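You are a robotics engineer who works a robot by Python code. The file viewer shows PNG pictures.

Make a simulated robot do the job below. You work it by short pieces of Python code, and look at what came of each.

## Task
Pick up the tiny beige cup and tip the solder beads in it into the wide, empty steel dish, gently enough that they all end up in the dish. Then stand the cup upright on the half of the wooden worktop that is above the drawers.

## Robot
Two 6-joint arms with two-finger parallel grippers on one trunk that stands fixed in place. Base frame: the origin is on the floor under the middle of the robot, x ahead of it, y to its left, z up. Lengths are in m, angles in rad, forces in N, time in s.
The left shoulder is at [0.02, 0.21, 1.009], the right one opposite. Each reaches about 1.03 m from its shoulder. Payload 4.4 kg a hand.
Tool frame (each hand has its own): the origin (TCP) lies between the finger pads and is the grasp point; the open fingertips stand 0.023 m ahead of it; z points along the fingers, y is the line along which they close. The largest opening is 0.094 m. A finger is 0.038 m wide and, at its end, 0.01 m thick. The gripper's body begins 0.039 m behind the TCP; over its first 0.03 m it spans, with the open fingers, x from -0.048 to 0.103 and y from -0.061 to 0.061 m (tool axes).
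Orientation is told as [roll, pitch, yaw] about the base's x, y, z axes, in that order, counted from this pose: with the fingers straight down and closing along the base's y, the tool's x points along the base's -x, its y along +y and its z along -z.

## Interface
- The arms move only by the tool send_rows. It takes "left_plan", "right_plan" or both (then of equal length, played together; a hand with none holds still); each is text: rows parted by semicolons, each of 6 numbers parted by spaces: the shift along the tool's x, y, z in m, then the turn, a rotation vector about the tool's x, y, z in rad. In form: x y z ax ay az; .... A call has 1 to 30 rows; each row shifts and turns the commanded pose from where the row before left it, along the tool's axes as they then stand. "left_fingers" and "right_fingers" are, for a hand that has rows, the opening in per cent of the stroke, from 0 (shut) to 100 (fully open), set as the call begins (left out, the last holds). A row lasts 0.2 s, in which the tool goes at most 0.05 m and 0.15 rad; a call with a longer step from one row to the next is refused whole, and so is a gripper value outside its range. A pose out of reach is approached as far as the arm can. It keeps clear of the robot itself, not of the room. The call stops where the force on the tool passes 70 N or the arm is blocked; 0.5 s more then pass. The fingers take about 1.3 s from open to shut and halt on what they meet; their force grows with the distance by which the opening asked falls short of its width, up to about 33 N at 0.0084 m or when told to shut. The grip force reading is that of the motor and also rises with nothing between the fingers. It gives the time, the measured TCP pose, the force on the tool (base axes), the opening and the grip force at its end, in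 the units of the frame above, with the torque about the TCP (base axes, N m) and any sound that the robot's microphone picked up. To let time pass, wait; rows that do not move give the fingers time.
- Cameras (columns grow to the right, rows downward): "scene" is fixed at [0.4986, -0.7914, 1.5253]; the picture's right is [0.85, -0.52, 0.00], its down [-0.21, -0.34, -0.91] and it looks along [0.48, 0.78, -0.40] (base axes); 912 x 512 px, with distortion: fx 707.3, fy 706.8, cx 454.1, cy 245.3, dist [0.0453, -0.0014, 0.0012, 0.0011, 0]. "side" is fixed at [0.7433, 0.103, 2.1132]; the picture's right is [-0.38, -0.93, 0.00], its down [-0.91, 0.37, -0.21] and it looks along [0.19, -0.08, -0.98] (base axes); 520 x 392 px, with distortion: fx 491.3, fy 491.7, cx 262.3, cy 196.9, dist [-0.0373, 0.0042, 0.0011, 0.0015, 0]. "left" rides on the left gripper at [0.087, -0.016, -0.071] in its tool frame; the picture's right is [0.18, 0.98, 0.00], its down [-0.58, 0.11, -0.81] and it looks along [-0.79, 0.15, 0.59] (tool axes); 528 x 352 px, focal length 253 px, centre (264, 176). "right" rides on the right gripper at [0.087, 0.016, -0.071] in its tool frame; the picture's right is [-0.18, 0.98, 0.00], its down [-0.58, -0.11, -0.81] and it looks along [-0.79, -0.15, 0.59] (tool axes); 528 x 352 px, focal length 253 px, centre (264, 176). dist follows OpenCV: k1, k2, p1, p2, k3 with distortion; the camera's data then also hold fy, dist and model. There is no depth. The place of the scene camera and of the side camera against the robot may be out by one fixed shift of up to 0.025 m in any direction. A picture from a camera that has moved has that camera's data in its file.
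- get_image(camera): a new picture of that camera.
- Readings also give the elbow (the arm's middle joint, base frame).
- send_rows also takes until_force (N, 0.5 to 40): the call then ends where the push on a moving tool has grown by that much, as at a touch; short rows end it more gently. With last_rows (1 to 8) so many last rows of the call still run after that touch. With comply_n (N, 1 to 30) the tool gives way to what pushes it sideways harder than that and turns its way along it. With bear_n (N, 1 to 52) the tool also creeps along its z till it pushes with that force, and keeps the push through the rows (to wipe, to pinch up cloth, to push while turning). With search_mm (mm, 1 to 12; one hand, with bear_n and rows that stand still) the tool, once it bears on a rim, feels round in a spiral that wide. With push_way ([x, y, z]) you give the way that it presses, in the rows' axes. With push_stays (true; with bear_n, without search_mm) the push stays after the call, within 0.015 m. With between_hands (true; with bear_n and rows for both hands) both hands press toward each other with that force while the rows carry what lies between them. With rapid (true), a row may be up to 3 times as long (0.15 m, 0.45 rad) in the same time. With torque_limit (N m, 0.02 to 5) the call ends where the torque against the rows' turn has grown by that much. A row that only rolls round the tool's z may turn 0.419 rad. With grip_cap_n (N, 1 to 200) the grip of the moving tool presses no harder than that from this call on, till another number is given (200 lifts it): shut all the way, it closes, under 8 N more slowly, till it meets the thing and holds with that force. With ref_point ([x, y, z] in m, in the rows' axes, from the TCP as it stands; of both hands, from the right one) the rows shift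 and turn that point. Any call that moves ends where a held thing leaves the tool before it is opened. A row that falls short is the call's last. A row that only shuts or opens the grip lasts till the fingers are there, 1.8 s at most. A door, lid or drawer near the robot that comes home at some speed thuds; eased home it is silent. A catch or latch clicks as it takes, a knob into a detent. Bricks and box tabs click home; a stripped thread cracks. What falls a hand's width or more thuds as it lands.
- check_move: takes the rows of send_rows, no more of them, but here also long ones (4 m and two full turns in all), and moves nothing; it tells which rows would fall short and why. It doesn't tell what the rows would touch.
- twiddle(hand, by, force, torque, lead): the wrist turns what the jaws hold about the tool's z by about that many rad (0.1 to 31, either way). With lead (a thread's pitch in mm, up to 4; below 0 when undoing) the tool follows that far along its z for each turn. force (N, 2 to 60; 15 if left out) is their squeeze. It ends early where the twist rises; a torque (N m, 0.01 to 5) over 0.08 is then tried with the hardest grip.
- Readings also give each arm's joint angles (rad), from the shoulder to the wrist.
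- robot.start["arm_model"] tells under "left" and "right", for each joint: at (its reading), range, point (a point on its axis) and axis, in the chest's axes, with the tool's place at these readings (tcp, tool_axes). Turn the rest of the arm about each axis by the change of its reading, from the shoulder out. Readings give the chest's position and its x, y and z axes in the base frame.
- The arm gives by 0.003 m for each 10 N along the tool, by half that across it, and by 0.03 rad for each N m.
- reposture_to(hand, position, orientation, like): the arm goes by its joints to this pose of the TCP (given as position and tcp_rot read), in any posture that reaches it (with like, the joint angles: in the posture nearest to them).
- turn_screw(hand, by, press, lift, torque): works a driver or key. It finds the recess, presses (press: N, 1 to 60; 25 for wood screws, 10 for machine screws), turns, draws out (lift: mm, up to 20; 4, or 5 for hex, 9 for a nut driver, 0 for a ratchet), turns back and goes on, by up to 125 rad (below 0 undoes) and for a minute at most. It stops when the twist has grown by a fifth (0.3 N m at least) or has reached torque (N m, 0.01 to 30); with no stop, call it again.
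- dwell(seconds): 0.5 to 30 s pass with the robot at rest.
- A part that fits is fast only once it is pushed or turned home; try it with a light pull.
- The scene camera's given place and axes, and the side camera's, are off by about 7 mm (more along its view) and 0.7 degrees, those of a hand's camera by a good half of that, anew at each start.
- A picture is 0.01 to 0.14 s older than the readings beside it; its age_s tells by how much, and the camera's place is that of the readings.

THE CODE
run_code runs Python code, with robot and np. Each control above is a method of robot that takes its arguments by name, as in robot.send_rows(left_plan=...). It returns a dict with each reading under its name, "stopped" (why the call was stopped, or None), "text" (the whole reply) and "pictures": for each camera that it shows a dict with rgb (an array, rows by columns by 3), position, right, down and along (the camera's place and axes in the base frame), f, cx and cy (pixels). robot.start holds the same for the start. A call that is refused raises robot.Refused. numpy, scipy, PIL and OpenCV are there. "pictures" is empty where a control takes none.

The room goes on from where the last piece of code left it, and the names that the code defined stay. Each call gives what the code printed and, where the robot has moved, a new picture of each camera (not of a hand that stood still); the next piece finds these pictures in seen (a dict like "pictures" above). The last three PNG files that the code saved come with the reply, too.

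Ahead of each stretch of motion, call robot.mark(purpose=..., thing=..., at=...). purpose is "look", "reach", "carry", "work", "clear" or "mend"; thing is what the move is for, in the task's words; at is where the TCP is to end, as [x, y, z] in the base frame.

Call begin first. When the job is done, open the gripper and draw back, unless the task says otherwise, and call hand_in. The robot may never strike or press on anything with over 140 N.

Request:
begin()

```text
The code runs in /workdir/runs/start0.
t: 0.0
left_position: [0.5852, 0.2155, 1.3261]
left_tcp_rot: [-0.001, -0.002, -0.002]
left_contact_force: [1.0, -0.3, -0.1]
left_torque: [0.03, 0.01, 0.05]
left_width: 0.094
left_grip_force: 0.1
left_joint angles: [-0.396, 0.38, 0.0, 1.234, -0.323, 1.662, 0.387]
left_elbow: [0.2137, 0.2763, 1.4298]
right_position: [0.4784, -0.2277, 1.3673]
right_tcp_rot: [0.0, 0.0, 0.0]
right_contact_force: [-1.0, 0.2, -0.2]
right_torque: [-0.02, 0.02, 0.0]
right_width: 0.0939
right_grip_force: 0.1
right_joint angles: [-0.487, 0.154, 0.0, 1.438, -0.311, 1.712, 0.468]
right_elbow: [0.119, -0.3175, 1.4569]
chest position: [-0.0005, -0.0001, 1.0086]
chest axes: [[1.0, 0.0, 0.0], [0.0, 1.0, 0.0], [0.0, 0.0, 1.0]]
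at 0 s; pictures: scene, right, left, side
```

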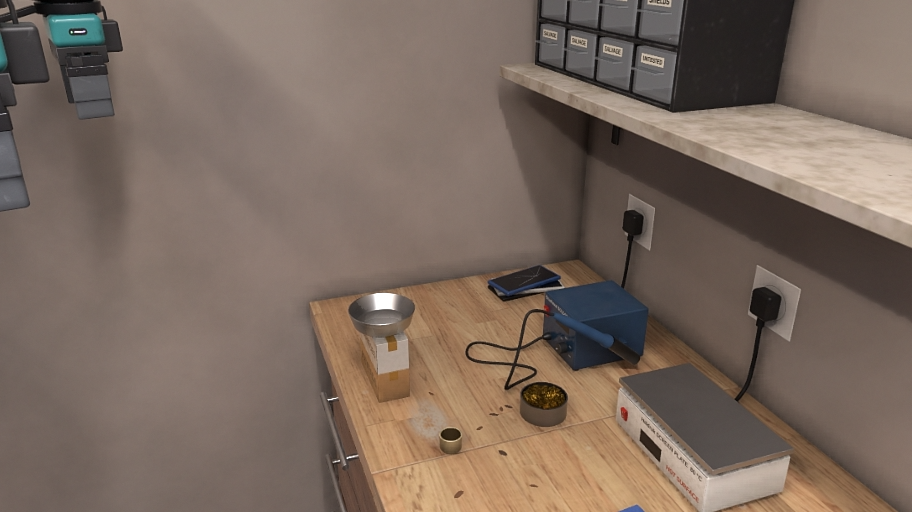

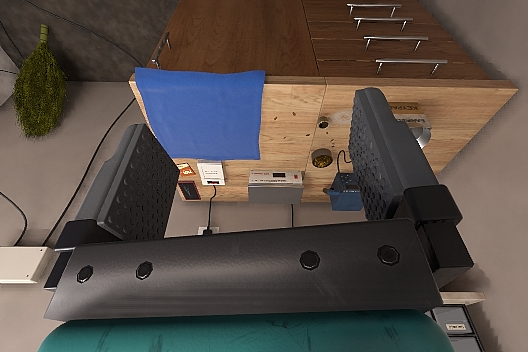

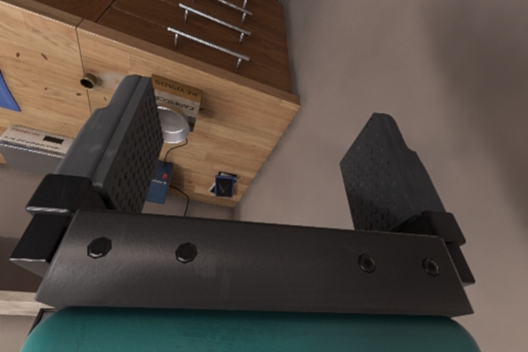

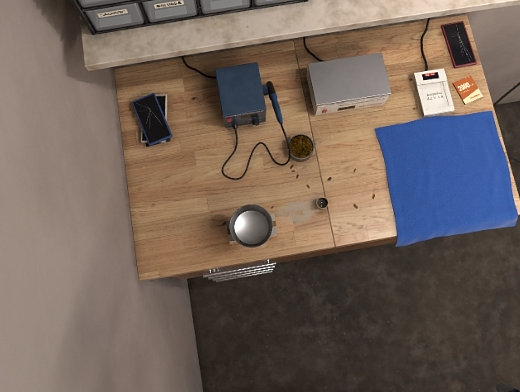

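```python
from PIL import Image
import cv2
S=robot.start
print(S.keys())
P=S['pictures']
for k,p in P.items():
    print(k,{a:(b if a!='rgb' else b.shape) for a,b in p.items()})
print(S['arm_model'])
def crop(p,box,s,name):
    im=Image.fromarray(p['rgb'] if isinstance(p,dict) else p).crop(box)
    im=im.resize((im.width*s,im.height*s),Image.BICUBIC); im.save(name)
crop(P['scene'],(320,270,520,480),5,'a.png')
crop(P['side'],(200,170,360,290),7,'b.png')
crop(P['right'],(280,70,460,200),6,'c.png')
```

```text
dict_keys(['stopped', 'text', 't', 'left_position', 'left_tcp_rot', 'left_contact_force', 'left_torque', 'left_width', 'left_grip_force', 'left_joint angles', 'left_elbow', 'right_position', 'right_tcp_rot', 'right_contact_force', 'right_torque', 'right_width', 'right_grip_force', 'right_joint angles', 'right_elbow', 'chest position', 'chest axes', 'pictures', 'arm_model'])
scene {'position': array([ 0.4986, -0.7914,  1.5253]), 'right': array([ 0.8512, -0.5248,  0.    ]), 'down': array([-0.2122, -0.3442, -0.9146]), 'along': array([ 0.48  ,  0.7785, -0.4044]), 'f': 707.3, 'cx': 454.1, 'cy': 245.3, 'fy': 706.8, 'dist': array([ 0.0453, -0.0014,  0.0012,  0.0011,  0.    ]), 'model': 'radial', 'age_s': 0.028, 'rgb': (512, 912, 3)}
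right {'position': array([ 0.3926, -0.2113,  1.4402]), 'right': array([1.834e-01, 9.830e-01, 1.000e-04]), 'down': array([ 0.5817, -0.1087,  0.8061]), 'along': array([ 0.7925, -0.1478, -0.5917]), 'f': 252.7, 'cx': 264.0, 'cy': 176.0, 'age_s': 0.032, 'rgb': (352, 528, 3)}
left {'position': array([0.4983, 0.1993, 1.3963]), 'right': array([-1.826e-01,  9.832e-01, -7.000e-04]), 'down': array([0.5805, 0.1083, 0.807 ]), 'along': array([ 0.7935,  0.1469, -0.5906]), 'f': 252.7, 'cx': 264.0, 'cy': 176.0, 'age_s': 0.046, 'rgb': (352, 528, 3)}
side {'position': array([0.7433, 0.103 , 2.1132]), 'right': array([-0.379 , -0.9254,  0.    ]), 'down': array([-0.9052,  0.3708, -0.2076]), 'along': array([ 0.1921, -0.0787, -0.9782]), 'f': 491.3, 'cx': 262.3, 'cy': 196.9, 'fy': 491.7, 'dist': array([-0.0373,  0.0042,  0.0011,  0.0015,  0.    ]), 'model': 'radial', 'age_s': 0.047, 'rgb': (392, 520, 3)}
{'left': {'at': [-0.39671, 0.37978, 0.0, 1.23412, -0.32358, 1.6612, 0.38781], 'range': [[-2.25147, 2.25147], [-1.46608, 2.05949], [0.0, 0.0], [0.03491, 2.56563], [-2.86234, 2.86234], [-2.00713, 2.00713], [-3.00197, 3.00197]], 'point': [[0.02, 0.1484, -0.1677], [0.02, 0.2096, 0.0], [0.068, 0.2354, 0.1293], [0.215, 0.2766, 0.4217], [0.3259, 0.2453, 0.4713], [0.5847, 0.2156, 0.4945], [0.5848, 0.2155, 0.4245]], 'axis': [[0.0, 0.3429, 0.9394], [0.3864, 0.8664, -0.3163], [0.0, 0.0, 0.0], [0.3864, 0.8664, -0.3163], [-0.9215, 0.3774, -0.0918], [0.379, 0.9254, 0.0003], [-0.0016, 0.0003, 1.0]], 'slides': [False, False, False, False, False, False, False], 'tcp': [0.585, 0.2155, 0.3174], 'tool_axes': [[-1.0, 0.001, -0.0016], [0.001, 1.0, -0.0003], [0.0016, -0.0003, -1.0]]}, 'right': {'at': [-0.4873, 0.15394, 0.0, 1.43815, -0.31049, 1.7113, 0.46792], 'range': [[-2.25147, 2.25147], [-1.46608, 2.05949], [0.0,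 0.0], [0.03491, 2.56563], [-2.86234, 2.86234], [-2.00713, 2.00713], [-3.00197, 3.00197]], 'point': [[0.02, -0.1484, -0.1677], [0.02, -0.2096, 0.0], [0.039, -0.2477, 0.1337], [0.1192, -0.3165, 0.4462], [0.2247, -0.2772, 0.5015], [0.4791, -0.2276, 0.5368], [0.4791, -0.2276, 0.4668]], 'axis': [[0.0, 0.3429, -0.9394], [-0.4683, 0.83, 0.303], [0.0, 0.0, 0.0], [-0.4683, 0.83, 0.303], [0.8834, 0.4471, 0.1405], [-0.4517, 0.8922, 0.0005], [0.0001, 0.0006, -1.0]], 'slides': [False, False, False, False, False, False, False], 'tcp': [0.4791, -0.2275, 0.3598], 'tool_axes': [[-1.0, -0.0007, -0.0001], [-0.0007, 1.0, 0.0006], [0.0001, 0.0006, -1.0]]}}
at 0 s; pictures: a.png, b.png, c.png
```

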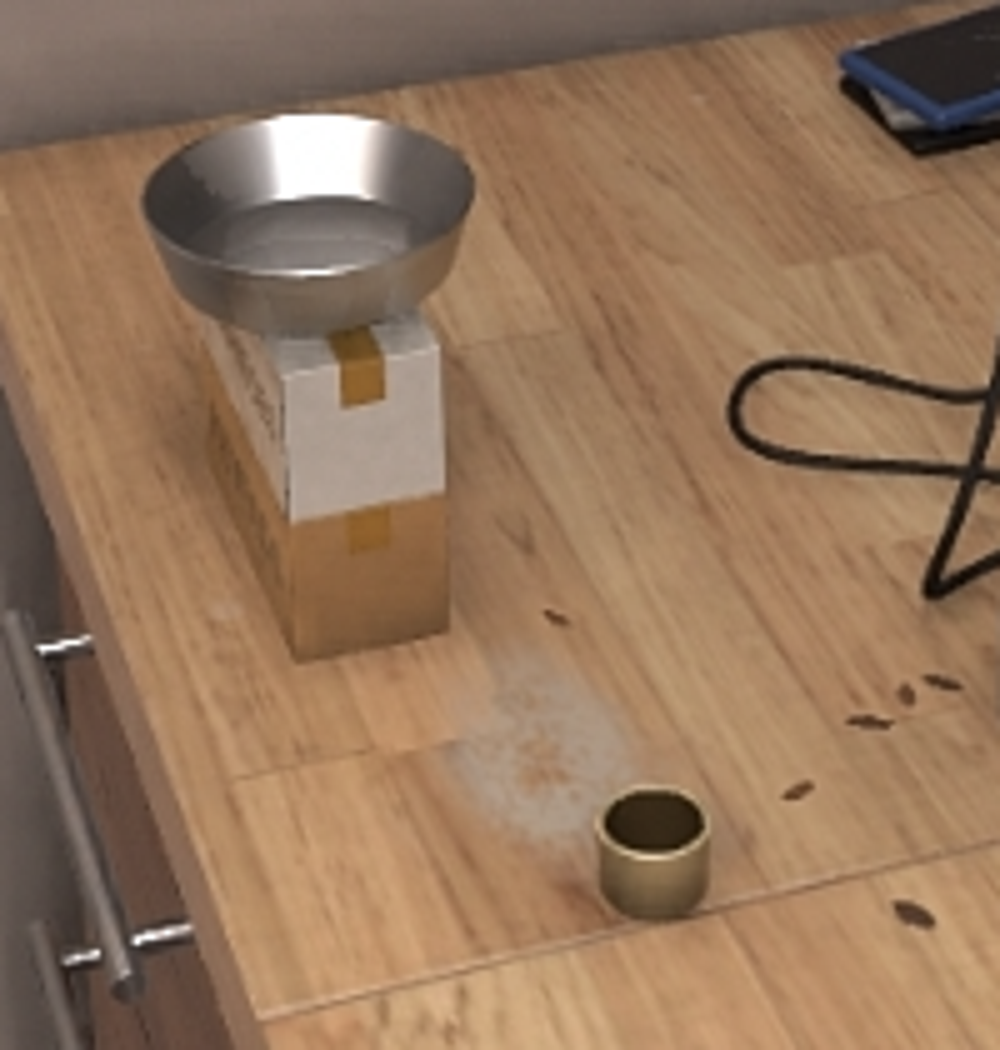

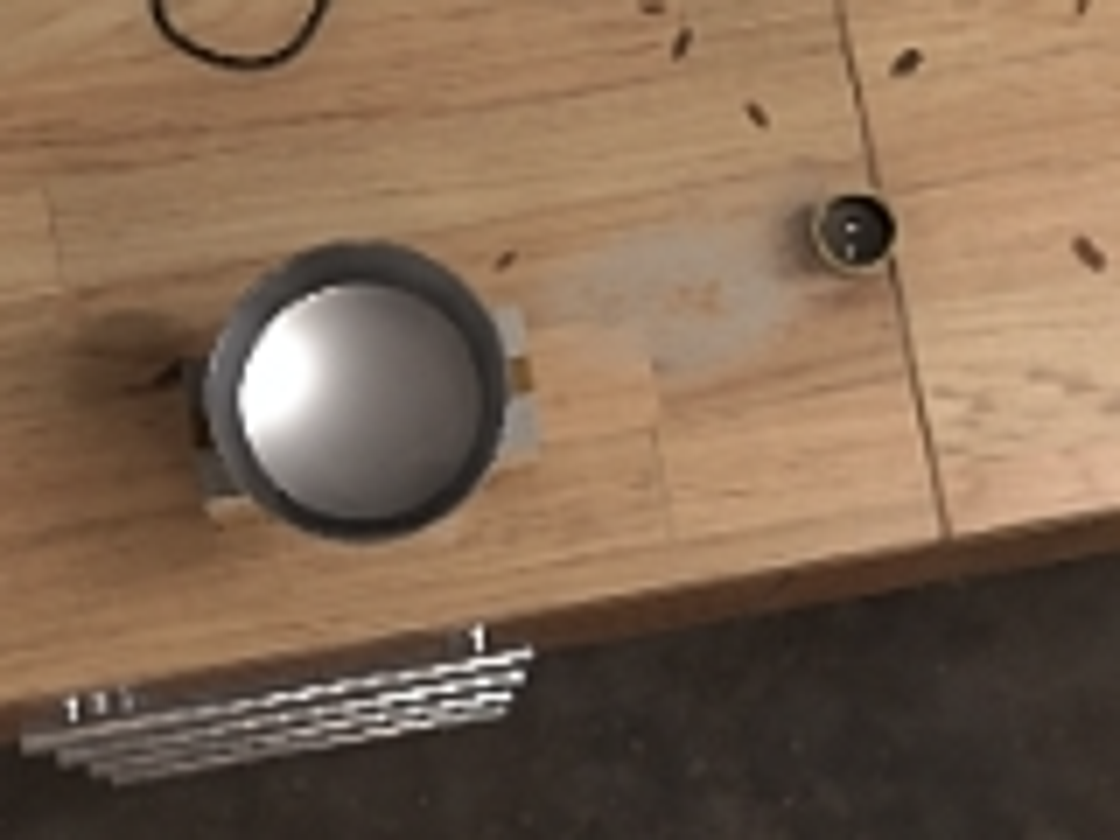

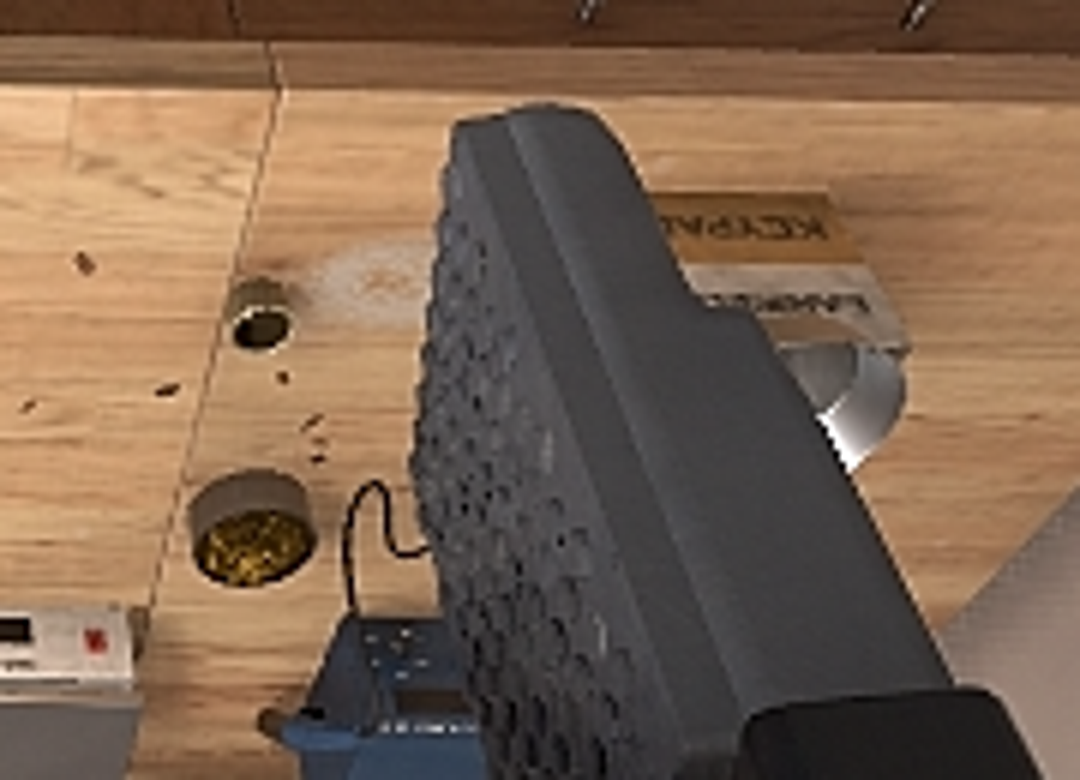

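```python
def ray(p,u,v):
    K=np.array([[p['f'],0,p['cx']],[0,p.get('fy',p['f']),p['cy']],[0,0,1.]])
    d=np.array(p.get('dist',np.zeros(5)),float)
    x,y=cv2.undistortPoints(np.array([[[u,v]]],float),K,d)[0,0]
    r=np.array(p['right'])*x+np.array(p['down'])*y+np.array(p['along'])
    return np.array(p['position']),r/np.linalg.norm(r)
def proj(p,X):
    X=np.atleast_2d(X)-p['position']
    Xc=np.stack([X@p['right'],X@p['down'],X@p['along']],1)
    K=np.array([[p['f'],0,p['cx']],[0,p.get('fy',p['f']),p['cy']],[0,0,1.]])
    d=np.array(p.get('dist',np.zeros(5)),float)
    return cv2.projectPoints(Xc.reshape(-1,1,3),np.zeros(3),np.zeros(3),K,d)[0].reshape(-1,2)
def tri(obs):
    A=np.zeros((3,3));b=np.zeros(3);R=[]
    for p,u,v in obs:
        o,r=ray(p,u,v);M=np.eye(3)-np.outer(r,r);A+=M;b+=M@o;R.append((o,M))
    X=np.linalg.solve(A,b)
    return X,[round(float(np.linalg.norm(M@(X-o))),4) for o,M in R]
def onz(p,u,v,z):
    o,r=ray(p,u,v);return o+r*(z-o[2])/r[2]
np.set_printoptions(precision=4,suppress=True)
crop(P['left'],(50,10,230,160),6,'a.png')
def c(x,y,box,s): return (box[0]+(x+.5)/s-.5,box[1]+(y+.5)/s-.5)
sc=lambda x,y:(P['scene'],*c(x,y,(320,270),5))
sd=lambda x,y:(P['side'],*c(x,y,(200,170),7))
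rt=lambda x,y:(P['right'],*c(x,y,(280,70),6))
print('cup rim',tri([sc(654,821),sd(856,231),rt(263,328)]))
print('cup rim',tri([sc(654,821),sd(856,231)]))
print('seam front',tri([sc(261,1018),sd(946,537),rt(281,90)]))
print('seam front',tri([sc(261,1018),sd(946,537)]))
print('mark1',tri([sc(913,913),sd(906,62),rt(167,389)]))
print('mark2',tri([sc(798,791),sd(756,115),rt(283,377)]))
print('dish',tri([sc(309,194),sd(356,392)]))
```

```text
cup rim (array([ 0.9065, -0.13  ,  0.8999]), [0.0054, 0.0052, 0.006])
cup rim (array([ 0.9074, -0.1261,  0.9005]), [0.004, 0.004])
seam front (array([ 0.7939, -0.1195,  0.8775]), [0.0062, 0.006, 0.0062])
seam front (array([ 0.7946, -0.1154,  0.8775]), [0.005, 0.005])
mark1 (array([ 0.9605, -0.176 ,  0.8783]), [0.0053, 0.0052, 0.0054])
mark2 (array([ 0.963, -0.117,  0.878]), [0.0059, 0.0054, 0.0059])
dish (array([0.9042, 0.0661, 1.0052]), [0.0055, 0.0055])
at 0 s; pictures: a.png
```

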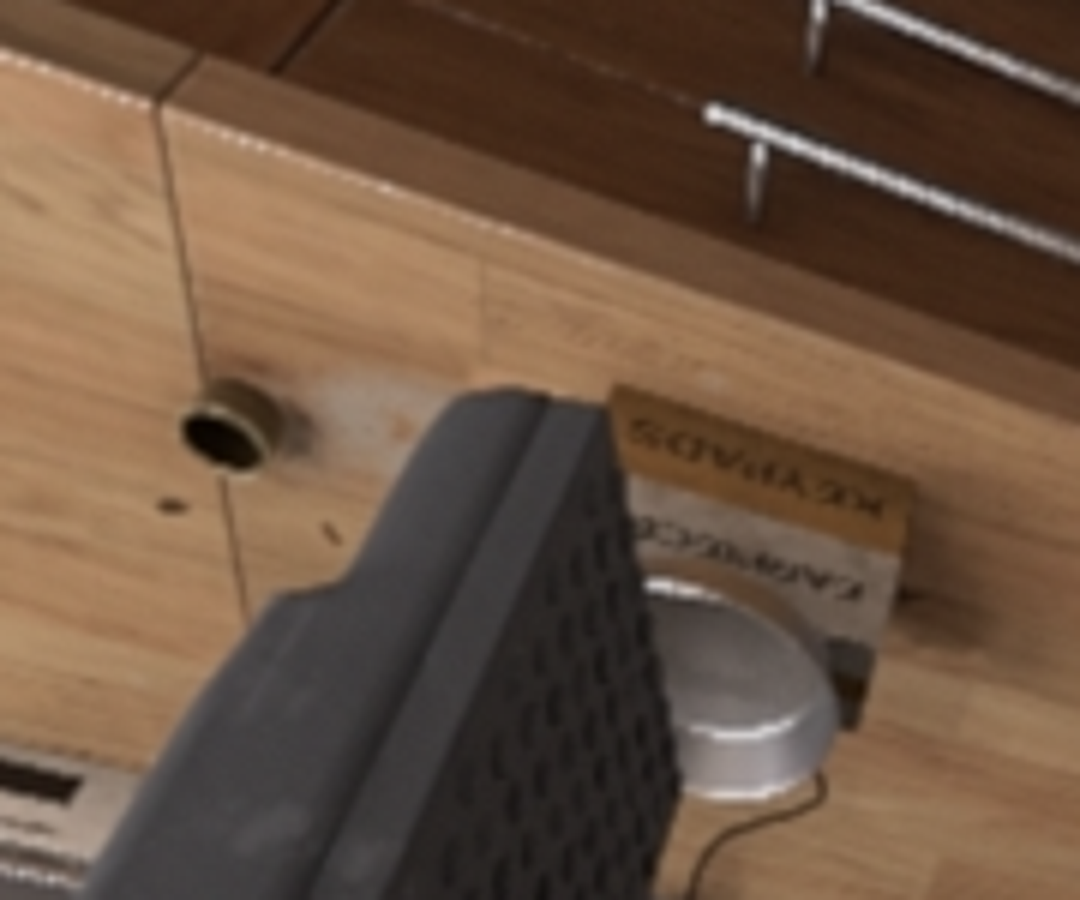

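```python
crop(P['left'],(0,0,320,240),4,'a.png')
crop(P['right'],(120,0,528,230),4,'b.png')
crop(P['side'],(90,0,520,300),3,'c.png')
```

```text
at 0 s; pictures: a.png, b.png, c.png
```

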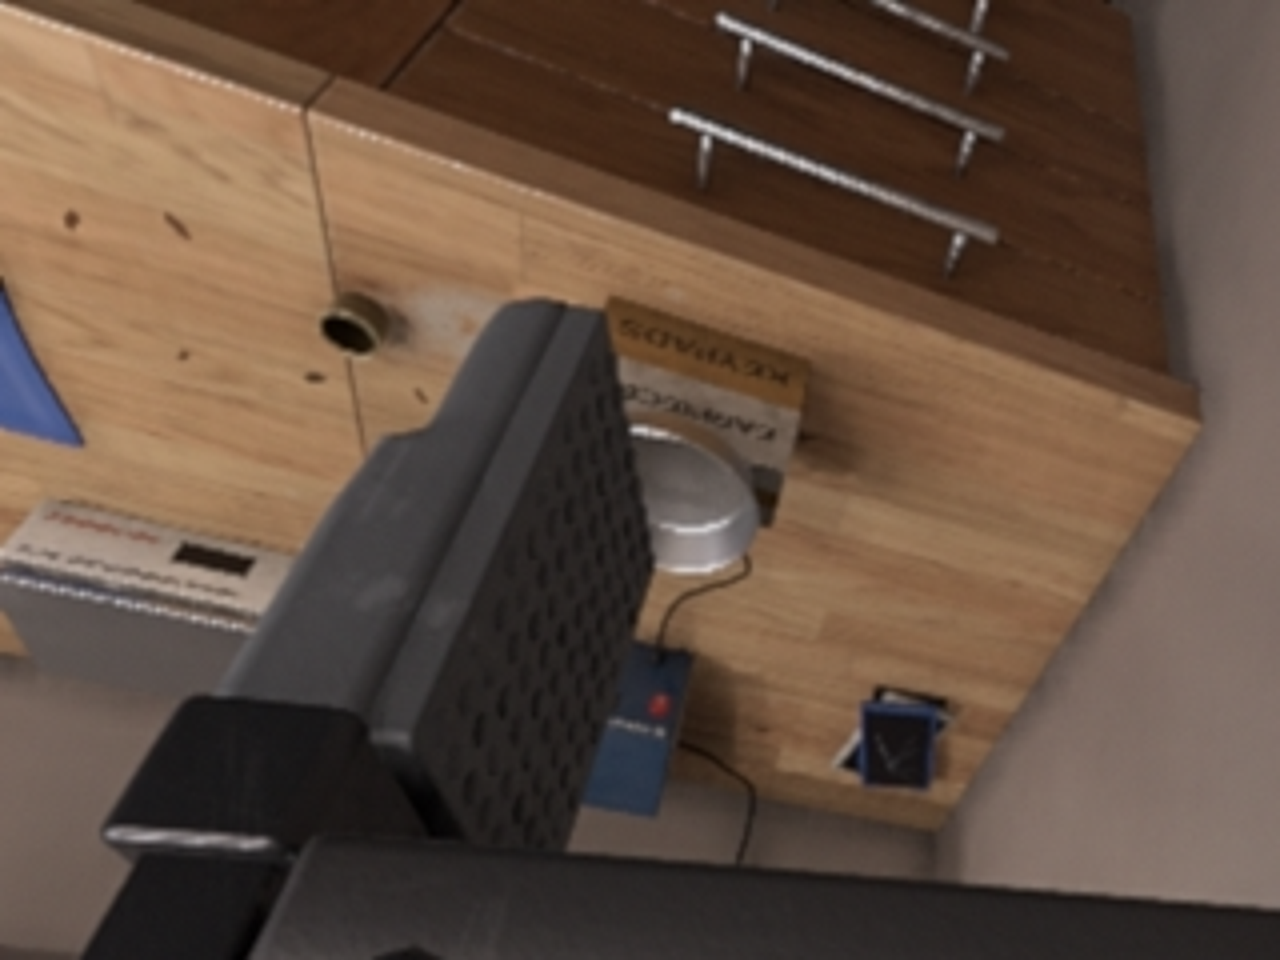

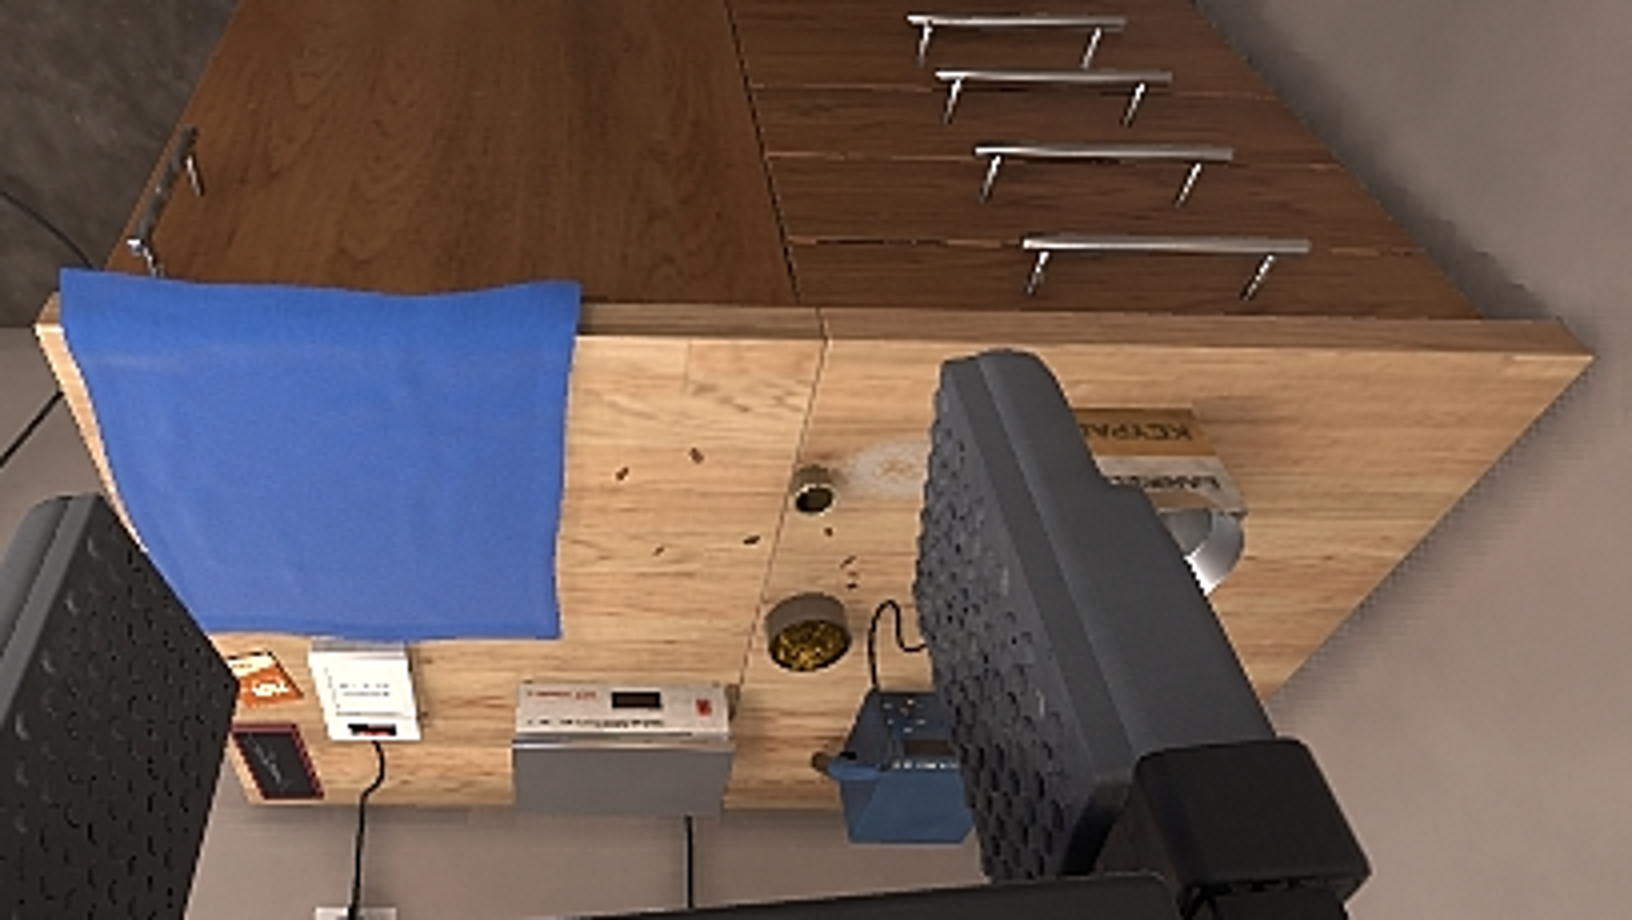

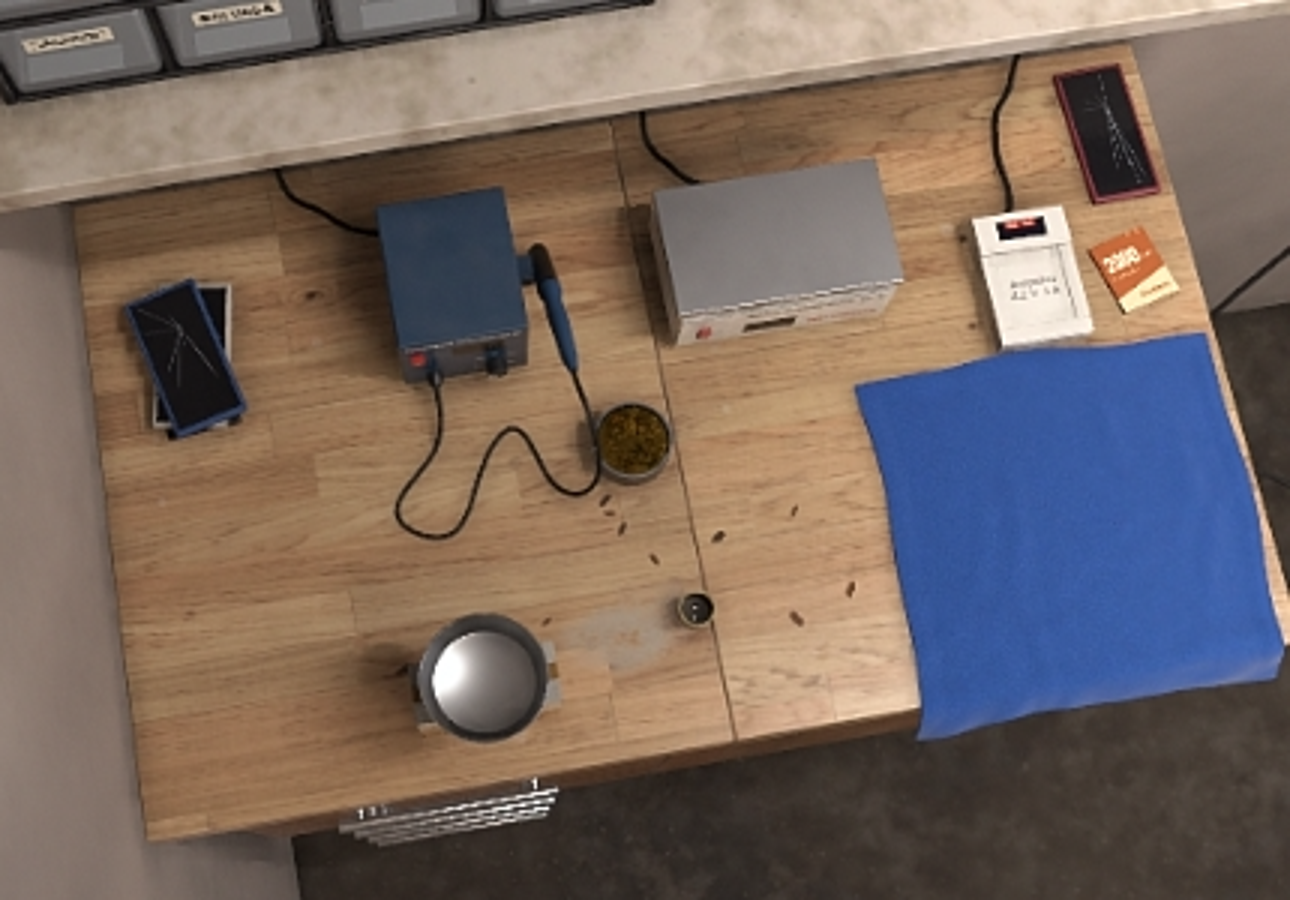

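```python
crop(P['scene'],(290,240,810,512),3,'d.png')
```

```text
at 0 s; pictures: d.png
```

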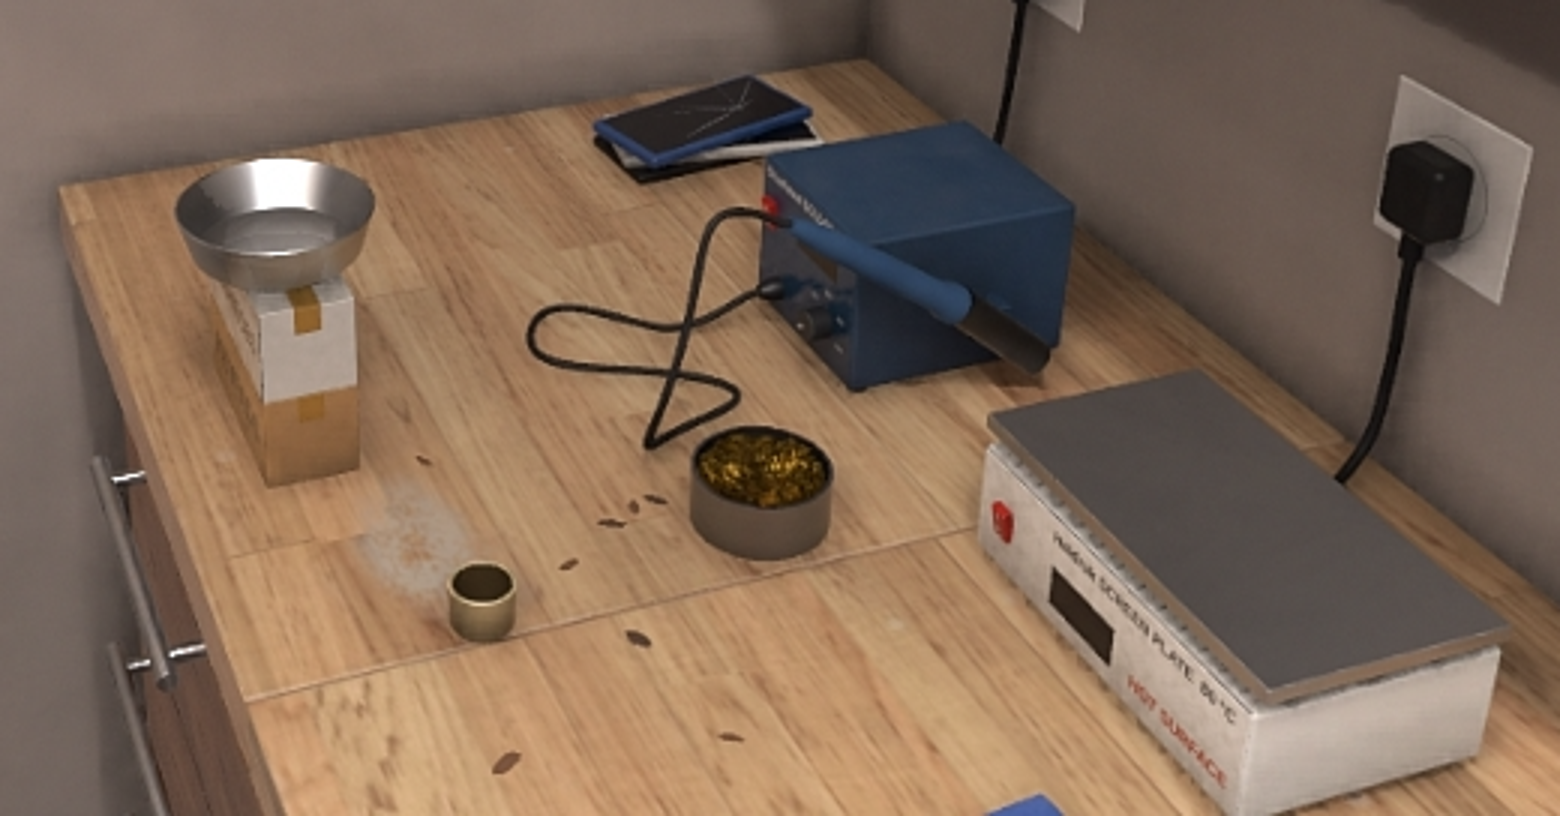

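```python
from scipy.optimize import least_squares
from scipy.spatial.transform import Rotation as Rot
L4=lambda x,y:('left',*c(x,y,(0,0),4))
R4=lambda x,y:('right',*c(x,y,(120,0),4))
D3=lambda x,y:('side',*c(x,y,(90,0),3))
C3=lambda x,y:('scene',*c(x,y,(290,240),3))
pts={
'seam':(1,[L4(307,109),R4(826,339),D3(734,741),C3(247,700)]),
'corner':(1,[L4(1199,424),R4(1594,357),D3(148,838),C3(60,187)]),
'bcorner':(1,[L4(937,830),C3(868,59)]),
'm1':(1,[L4(315,377),R4(751,539),D3(718,536),C3(638,638)]),
'm2':(1,[L4(420,395),R4(828,531),D3(654,559),C3(568,565)]),
'm3':(1,[L4(177,226),R4(696,455),D3(797,618),C3(507,763)]),
'm4':(1,[L4(183,355),R4(658,550),D3(794,511),C3(731,737)]),
'm5':(1,[L4(71,219),R4(622,473),D3(851,589)]),
'm6':(1,[R4(848,561),D3(622,528),C3(612,523)]),
'm7':(1,[R4(852,585),D3(604,500),C3(655,499)]),
'm8':(1,[D3(546,621),C3(423,460)]),
'cloth':(0,[L4(83,445),R4(560,637),D3(856,385),C3(1043,795)]),
'cup':(0,[L4(347,332),R4(815,498),D3(696,608),C3(482,582)]),
'redS':(0,[L4(659,705),D3(418,359),C3(769,210)]),
'redP':(0,[R4(704,707),D3(703,332),C3(1001,521)]),
'boxb1':(1,[L4(611,296),C3(268,486)]),
'boxb2':(1,[L4(811,361),R4(1192,409)]),
'hand1':(0,[L4(672,115),R4(1024,244),C3(166,684)]),
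'hand2':(0,[L4(998,237),R4(1309,246),C3(97,460)]),
'sta':(0,[R4(850,843),D3(502,187),C3(1074,205)]),
'stb':(0,[L4(657,815),D3(378,206),C3(965,122)]),
'pl1':(0,[R4(722,815),D3(653,190),C3(1198,370)]),
'pl2':(0,[R4(519,813),D3(875,159),C3(1509,630)]),
}
cams=['scene','side','left','right']
def adj(p,d):
    q=dict(p);R=Rot.from_rotvec(d[3:]).as_matrix()
    q['position']=p['position']+d[:3]
    for k in('right','down','along'):q[k]=R@p[k]
    return q
names=list(pts)
X0=np.array([tri([(P[k],u,v) for k,u,v in pts[n][1]])[0] for n in names])
def unpack(x):
    sh=x[24:27];Q={}
    for i,k in enumerate(cams):
        d=x[6*i:6*i+6].copy()
        if i<2:d[:3]+=sh
        Q[k]=adj(P[k],d)
    return Q,x[27],x[28:].reshape(-1,3)
def res(x):
    Q,zt,X=unpack(x);r=[]
    for n,Xi in zip(names,X):
        for k,u,v in pts[n][1]: r+=list((proj(Q[k],Xi)[0]-[u,v])/0.5)
        if pts[n][0]: r.append((Xi[2]-zt)/0.0005)
    for i in range(4):
        s=1 if i<2 else .55
        r+=list(x[6*i:6*i+3]/(0.005*s))+list(x[6*i+3:6*i+6]/(0.008*s))
    r+=list(x[24:27]/0.012)
    return np.array(r)
x0=np.r_[np.zeros(27),0.878,X0.ravel()]
sol=least_squares(res,x0,loss='soft_l1',x_scale=0.01)
Q,zt,X=unpack(sol.x)
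print(sol.cost,zt,sol.x[:24].reshape(4,6),sol.x[24:27])
cov=np.linalg.inv(sol.jac.T@sol.jac);sg=np.sqrt(np.diag(cov))[28:].reshape(-1,3)
for n,Xi,s in zip(names,X,sg):print(n,Xi,s,[np.round(proj(Q[k],Xi)[0]-[u,v],1).tolist() for k,u,v in pts[n][1]])
```

```text
18.034802233334897 0.8727335411294602 [[ 0.0021  0.0002 -0.0078  0.004  -0.0045 -0.0022]
 [-0.0023 -0.0006  0.0036 -0.0038  0.0065  0.0132]
 [ 0.0006 -0.0007  0.0007 -0.0007 -0.0051 -0.0016]
 [-0.0005  0.0009 -0.0003  0.0014  0.005  -0.0004]] [-0.001  -0.0027 -0.0095]
seam [ 0.7912 -0.1232  0.8725] [0.004  0.0029 0.0054] [[-0.7, 0.3], [0.5, 0.3], [-0.1, -0.4], [-0.4, 0.0]]
corner [0.8939 0.3611 0.8727] [0.0049 0.0044 0.0054] [[-0.3, 0.2], [-0.1, -0.2], [-0.1, 0.1], [-0.1, -0.1]]
bcorner [1.4587 0.2421 0.8726] [0.0097 0.005  0.0054] [[-0.2, 0.1], [-0.1, -0.1]]
m1 [ 0.9576 -0.1797  0.8727] [0.0051 0.0032 0.0054] [[0.1, -0.0], [-0.0, 0.2], [0.0, 0.2], [0.0, 0.0]]
m2 [ 0.9594 -0.1207  0.8727] [0.0051 0.003  0.0054] [[0.0, -0.2], [0.2, 0.1], [0.1, -0.0], [0.1, -0.0]]
m3 [ 0.867  -0.214   0.8728] [0.0044 0.0032 0.0054] [[-0.0, -0.1], [-0.1, -0.1], [-0.1, 0.1], [0.1, -0.1]]
m4 [ 0.9547 -0.2508  0.8729] [0.0051 0.0034 0.0054] [[0.3, -0.1], [0.2, -0.1], [0.2, -0.2], [-0.0, 0.1]]
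m5 [ 0.8734 -0.2678  0.8728] [0.0046 0.0035 0.0054] [[0.0, 0.0], [-0.1, -0.1], [-0.0, -0.0]]
m6 [ 0.9949 -0.1054  0.8727] [0.0053 0.0031 0.0054] [[-0.0, 0.0], [0.0, -0.0], [-0.0, 0.0]]
m7 [ 1.0238 -0.1008  0.8727] [0.0056 0.0031 0.0054] [[0.2, 0.1], [0.1, -0.1], [-0.0, 0.0]]
m8 [ 0.9428 -0.0135  0.8728] [0.005  0.0031 0.0054] [[-0.2, 0.2], [0.1, 0.1]]
cloth [ 1.0382 -0.3457  0.878 ] [0.0057 0.0039 0.0056] [[-0.0, 0.3], [0.1, 0.2], [0.0, 0.2], [-0.0, 0.1]]
cup [ 0.9034 -0.1341  0.8948] [0.0046 0.003  0.0053] [[0.2, 0.3], [0.0, 0.2], [0.4, -0.0], [-0.2, 0.2]]
redS [1.1786 0.0091 0.9383] [0.0066 0.0033 0.0052] [[0.1, 0.1], [0.1, 0.1], [0.0, 0.0]]
redP [ 1.1236 -0.2318  0.9049] [0.0062 0.0036 0.0054] [[0.2, -0.1], [0.0, 0.3], [0.2, -0.1]]
boxb1 [0.8667 0.0082 0.8729] [0.0045 0.0029 0.0054] [[0.2, -0.4], [0.2, 0.0]]
boxb2 [0.8903 0.1189 0.8728] [0.0047 0.0031 0.0054] [[0.1, -0.1], [-0.1, 0.1]]
hand1 [0.8128 0.0242 0.7645] [0.0044 0.003  0.0065] [[0.2, -0.8], [-0.6, -0.8], [0.4, -0.9]]
hand2 [0.8549 0.2229 0.7633] [0.0048 0.0037 0.0065] [[-0.1, 0.0], [0.2, 0.1], [-0.0, 0.1]]
sta [ 1.287  -0.1092  0.9658] [0.0074 0.0036 0.0051] [[0.3, -0.1], [0.2, -0.4], [-0.1, 0.1]]
stb [ 1.3085 -0.0046  0.9649] [0.0076 0.0036 0.0052] [[-0.3, 0.2], [-0.3, 0.1], [-0.0, 0.1]]
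pl1 [ 1.2466 -0.2312  0.9447] [0.0071 0.0038 0.0052] [[-0.7, -0.1], [-0.2, 0.1], [-0.0, -0.1]]
pl2 [ 1.2051 -0.4224  0.9441] [0.007  0.0045 0.0053] [[-0.8, -0.4], [-0.1, -0.2], [-0.1, -0.1]]
at 0 s; pictures: none, as the robot has not moved
```

```python
def circ(C,r,n=120):
    t=np.linspace(0,2*np.pi,n);return np.array(C)+r*np.stack([np.cos(t),np.sin(t),0*t],1)
def dcurve(p,C,r,uv):
    q=proj(p,circ(C,r,720));return np.array([np.min(np.linalg.norm(q-w,axis=1)) for w in uv])
A5=lambda l:[c(x,y,(320,270),5) for x,y in l]
B7=lambda l:[c(x,y,(200,170),7) for x,y in l]
def fitc(obs,x0):
    s=least_squares(lambda x:np.concatenate([dcurve(p,x[:3],x[3],uv) for p,uv in obs]),x0,x_scale=0.001,diff_step=1e-4);return s.x,s.fun.round(1)
dish,_=fitc([(Q['scene'],A5([(142,203),(476,186),(310,113),(310,276),(200,258),(420,250),(200,138),(420,130)])),(Q['side'],B7([(205,392),(508,392),(356,240),(356,545),(250,286),(463,499)]))],[.9,.06,1,.05]);print(dish,_)
cup,_=fitc([(Q['scene'],A5([(596,823),(712,820),(654,784),(654,860)])),(Q['side'],B7([(814,231),(898,231),(856,189),(856,272)]))],[.903,-.134,.895,.015]);print(cup,_)
def over(p,curves,box,s,name):
    im=np.array(Image.fromarray(p['rgb']).crop(box).resize(((box[2]-box[0])*s,(box[3]-box[1])*s),Image.BICUBIC))
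    for cv in curves:
        q=(proj(p,cv)-box[:2]+.5)*s-.5
        cv2.polylines(im,[np.round(q).astype(np.int32)],False,(0,255,0),1)
    Image.fromarray(im).save(name)
for n,(x,y) in dict(a=(285,374),b=(439,346)).items():
    print(n,tri([(Q['scene'],*c(x,y,(320,270),5)),(Q['side'],*c(*{'a':(541,454),'b':(519,305)}[n],(200,170),7))]))
cur=[circ(cup[:3],cup[3]),circ([cup[0],cup[1],zt],cup[3]),circ(dish[:3],dish[3]),circ([dish[0],dish[1],.972],.039)]
over(Q['scene'],cur,(425,415,475,465),16,'a.png')
over(Q['scene'],cur,(335,280,435,410),8,'b.png')
over(Q['side'],cur,(220,185,340,260),10,'c.png')
```

```text
[0.9002 0.058  0.9985 0.0497] [0.2 0.2 0.4 0.4 0.4 0.3 0.1 0.1 0.1 0.3 0.2 0.5 0.4 0.1]
[ 0.9038 -0.1338  0.8944  0.0155] [0.  0.2 0.1 0.1 0.2 0.1 0.4 0.1]
a (array([0.8637, 0.0073, 0.9724]), [0.0025, 0.0025])
b (array([ 0.9106, -0.0036,  0.973 ]), [0.0001, 0.0001])
at 0 s; pictures: a.png, b.png, c.png
```

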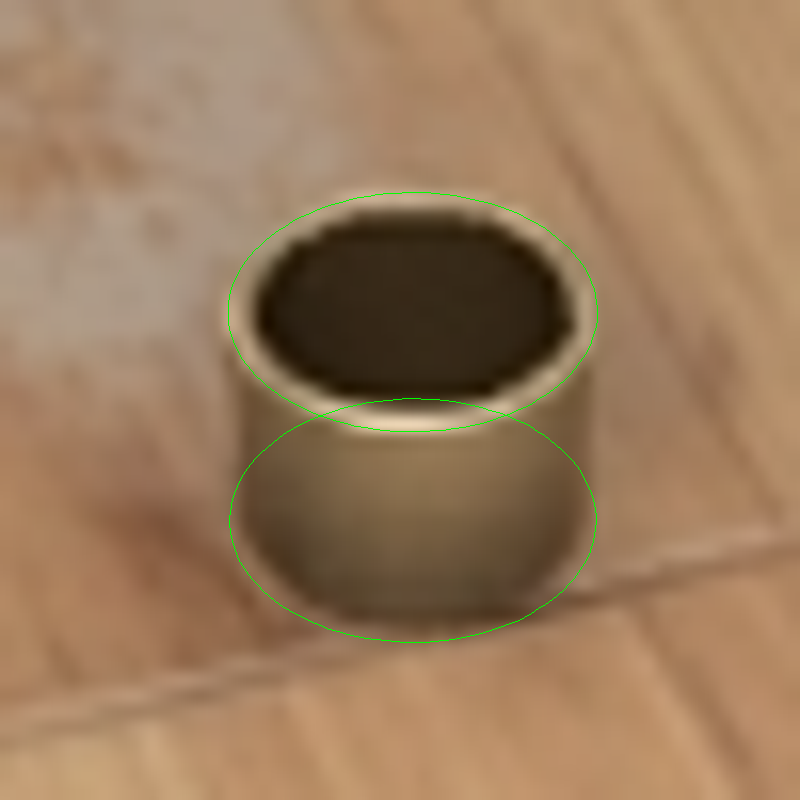

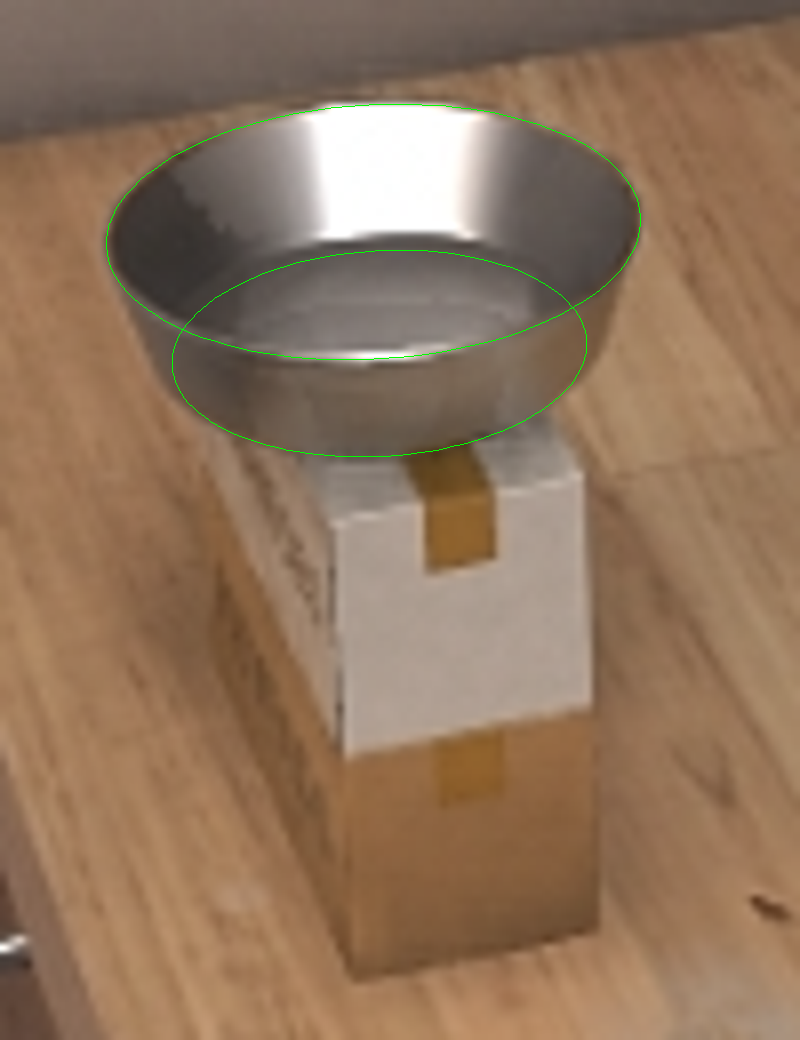

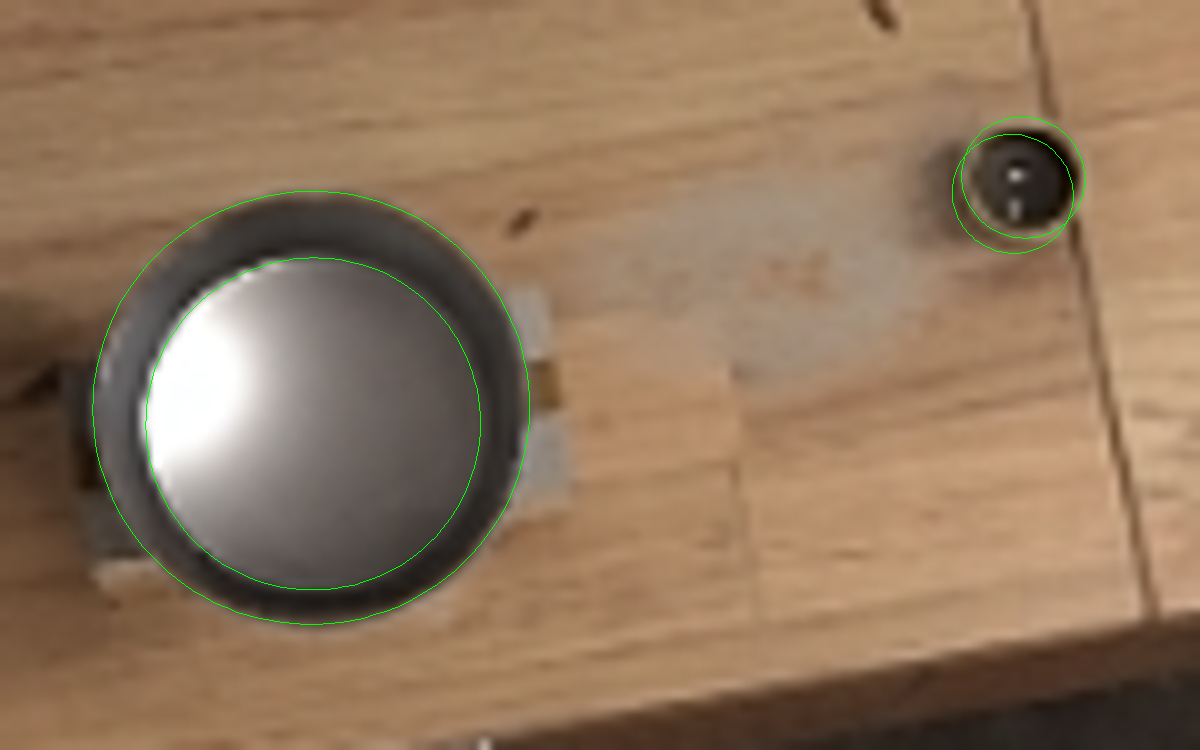

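```python
AM=S['arm_model'];CH=np.array(S['chest position'])
def fk(h,q,allp=False):
    m=AM[h];R=np.eye(3);t=np.zeros(3);ps=[]
    for i in range(7):
        ax=np.array(m['axis'][i]);p=np.array(m['point'][i]);ps.append(R@p+t+CH)
        if not ax.any():continue
        Ri=Rot.from_rotvec(ax/np.linalg.norm(ax)*(q[i]-m['at'][i])).as_matrix()
        t=t+R@(p-Ri@p);R=R@Ri
    out=(R@np.array(m['tcp'])+t+CH,R@np.array(m['tool_axes']).T)
    return out+(ps,) if allp else out
idx=[0,1,3,4,5,6]
def ik(h,p,R,q0):
    rg=np.array(AM[h]['range'])[idx]
    def f(x):
        q=np.zeros(7);q[idx]=x;pp,RR=fk(h,q)
        return np.r_[pp-p,0.3*Rot.from_matrix(RR@R.T).as_rotvec()]
    s=least_squares(f,np.clip(np.array(q0)[idx],rg[:,0]+1e-4,rg[:,1]-1e-4),bounds=(rg[:,0],rg[:,1]))
    q=np.zeros(7);q[idx]=s.x;return q,np.linalg.norm(s.fun)
R0=np.diag([-1.,1,-1])
def Rrpy(r):return Rot.from_euler('xyz',r).as_matrix()@R0
def Rt(yaw,th,rho):
    # yaw of the fingers' heading, lean from vertical, roll about tool z (0: camera below), degrees
    return Rot.from_euler('z',yaw,degrees=True).as_matrix()@Rot.from_euler('y',-th,degrees=True).as_matrix()@R0@Rot.from_euler('z',rho,degrees=True).as_matrix()
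print(Rt(0,55,180))
import time
t0=time.time()
for h in('right','left'):
  for yaw in(-45,-30,-12,0,15,30,45):
    R=Rt(yaw,55,180);p=np.array([cup[0],cup[1],zt+.003])-R@np.array([-.015,0,.023])
    o=[]
    for sg_ in(1,-1):
      for s2 in (1,-1):
        q,e=ik(h,p,R,[0,1,0,1,sg_*1.3,0.5,s2*1.8])
        if e<1e-3 and not any(np.allclose(q,w,atol=.02) for w in o):o.append(q)
    print(h,yaw,[w.round(2).tolist() for w in o],fk(h,o[0],True)[2][3] if o else '')
print(time.time()-t0)
crop(P['scene'],(0,0,150,220),5,'a.png')
crop(P['right'],(0,0,528,352),3,'b.png')
```

```text
[[ 0.5736  0.      0.8192]
 [ 0.     -1.      0.    ]
 [ 0.8192  0.     -0.5736]]
right -45 [[-0.2, 1.28, 0.0, 0.67, 1.76, -1.03, 1.55], [-0.21, 1.23, 0.0, 1.13, -1.63, 1.01, -1.1]] [ 0.47   -0.1553  1.1289]
right -30 [[-0.18, 1.18, 0.0, 0.87, 1.68, -0.78, 1.52], [-0.16, 1.14, 0.0, 1.3, -1.87, 0.8, -1.06]] [ 0.4608 -0.1832  1.1664]
right -12 [[-0.13, 1.11, 0.0, 1.0, 1.63, -0.48, 1.39], [-0.08, 1.07, 0.0, 1.4, -2.2, 0.54, -1.0]] [ 0.4523 -0.2161  1.1902]
right 0 [[-0.08, 1.08, 0.0, 1.04, 1.73, -0.27, 1.16], [-0.02, 1.05, 0.0, 1.39, -2.48, 0.35, -0.91]] [ 0.4492 -0.2414  1.1949]
right 15 [] 
right 30 [[-0.07, 1.07, 0.0, 1.05, 0.59, 0.25, 2.02], [-0.04, 1.04, 0.0, 1.37, -1.11, -0.18, -2.6]] [ 0.449 -0.244  1.195]
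right 45 [[-0.03, 1.12, 0.0, 0.89, 0.67, 0.56, 1.79], [0.08, 1.08, 0.0, 1.24, -1.95, -0.44, -2.0]] [ 0.4585 -0.2551  1.1686]
left -45 [[-0.36, 1.34, 0.0, 0.71, 0.34, 0.38, 2.32], [-0.23, 1.29, 0.0, 1.02, -2.06, -0.23, -1.67]] [0.4547 0.0808 1.1285]
left -30 [[-0.24, 1.29, 0.0, 1.0, -2.67, -0.03, -0.9]] [0.4667 0.1387 1.1326]
left -12 [[-0.33, 1.33, 0.0, 0.71, 2.16, -0.36, 0.75], [-0.34, 1.29, 0.0, 1.11, -2.03, 0.34, -1.29]] [0.4589 0.0935 1.126 ]
left 0 [[-0.38, 1.38, 0.0, 0.61, 1.98, -0.56, 1.04], [-0.39, 1.33, 0.0, 1.06, -1.83, 0.54, -1.32]] [0.4533 0.064  1.1135]
left 15 [[-0.42, 1.5, 0.0, 0.37, 1.96, -0.83, 1.15], [-0.45, 1.42, 0.0, 0.89, -1.6, 0.78, -1.37]] [0.4479 0.0273 1.069 ]
left 30 [] 
left 45 [] 
0.9936745166778564
at 0 s; pictures: a.png, b.png
```

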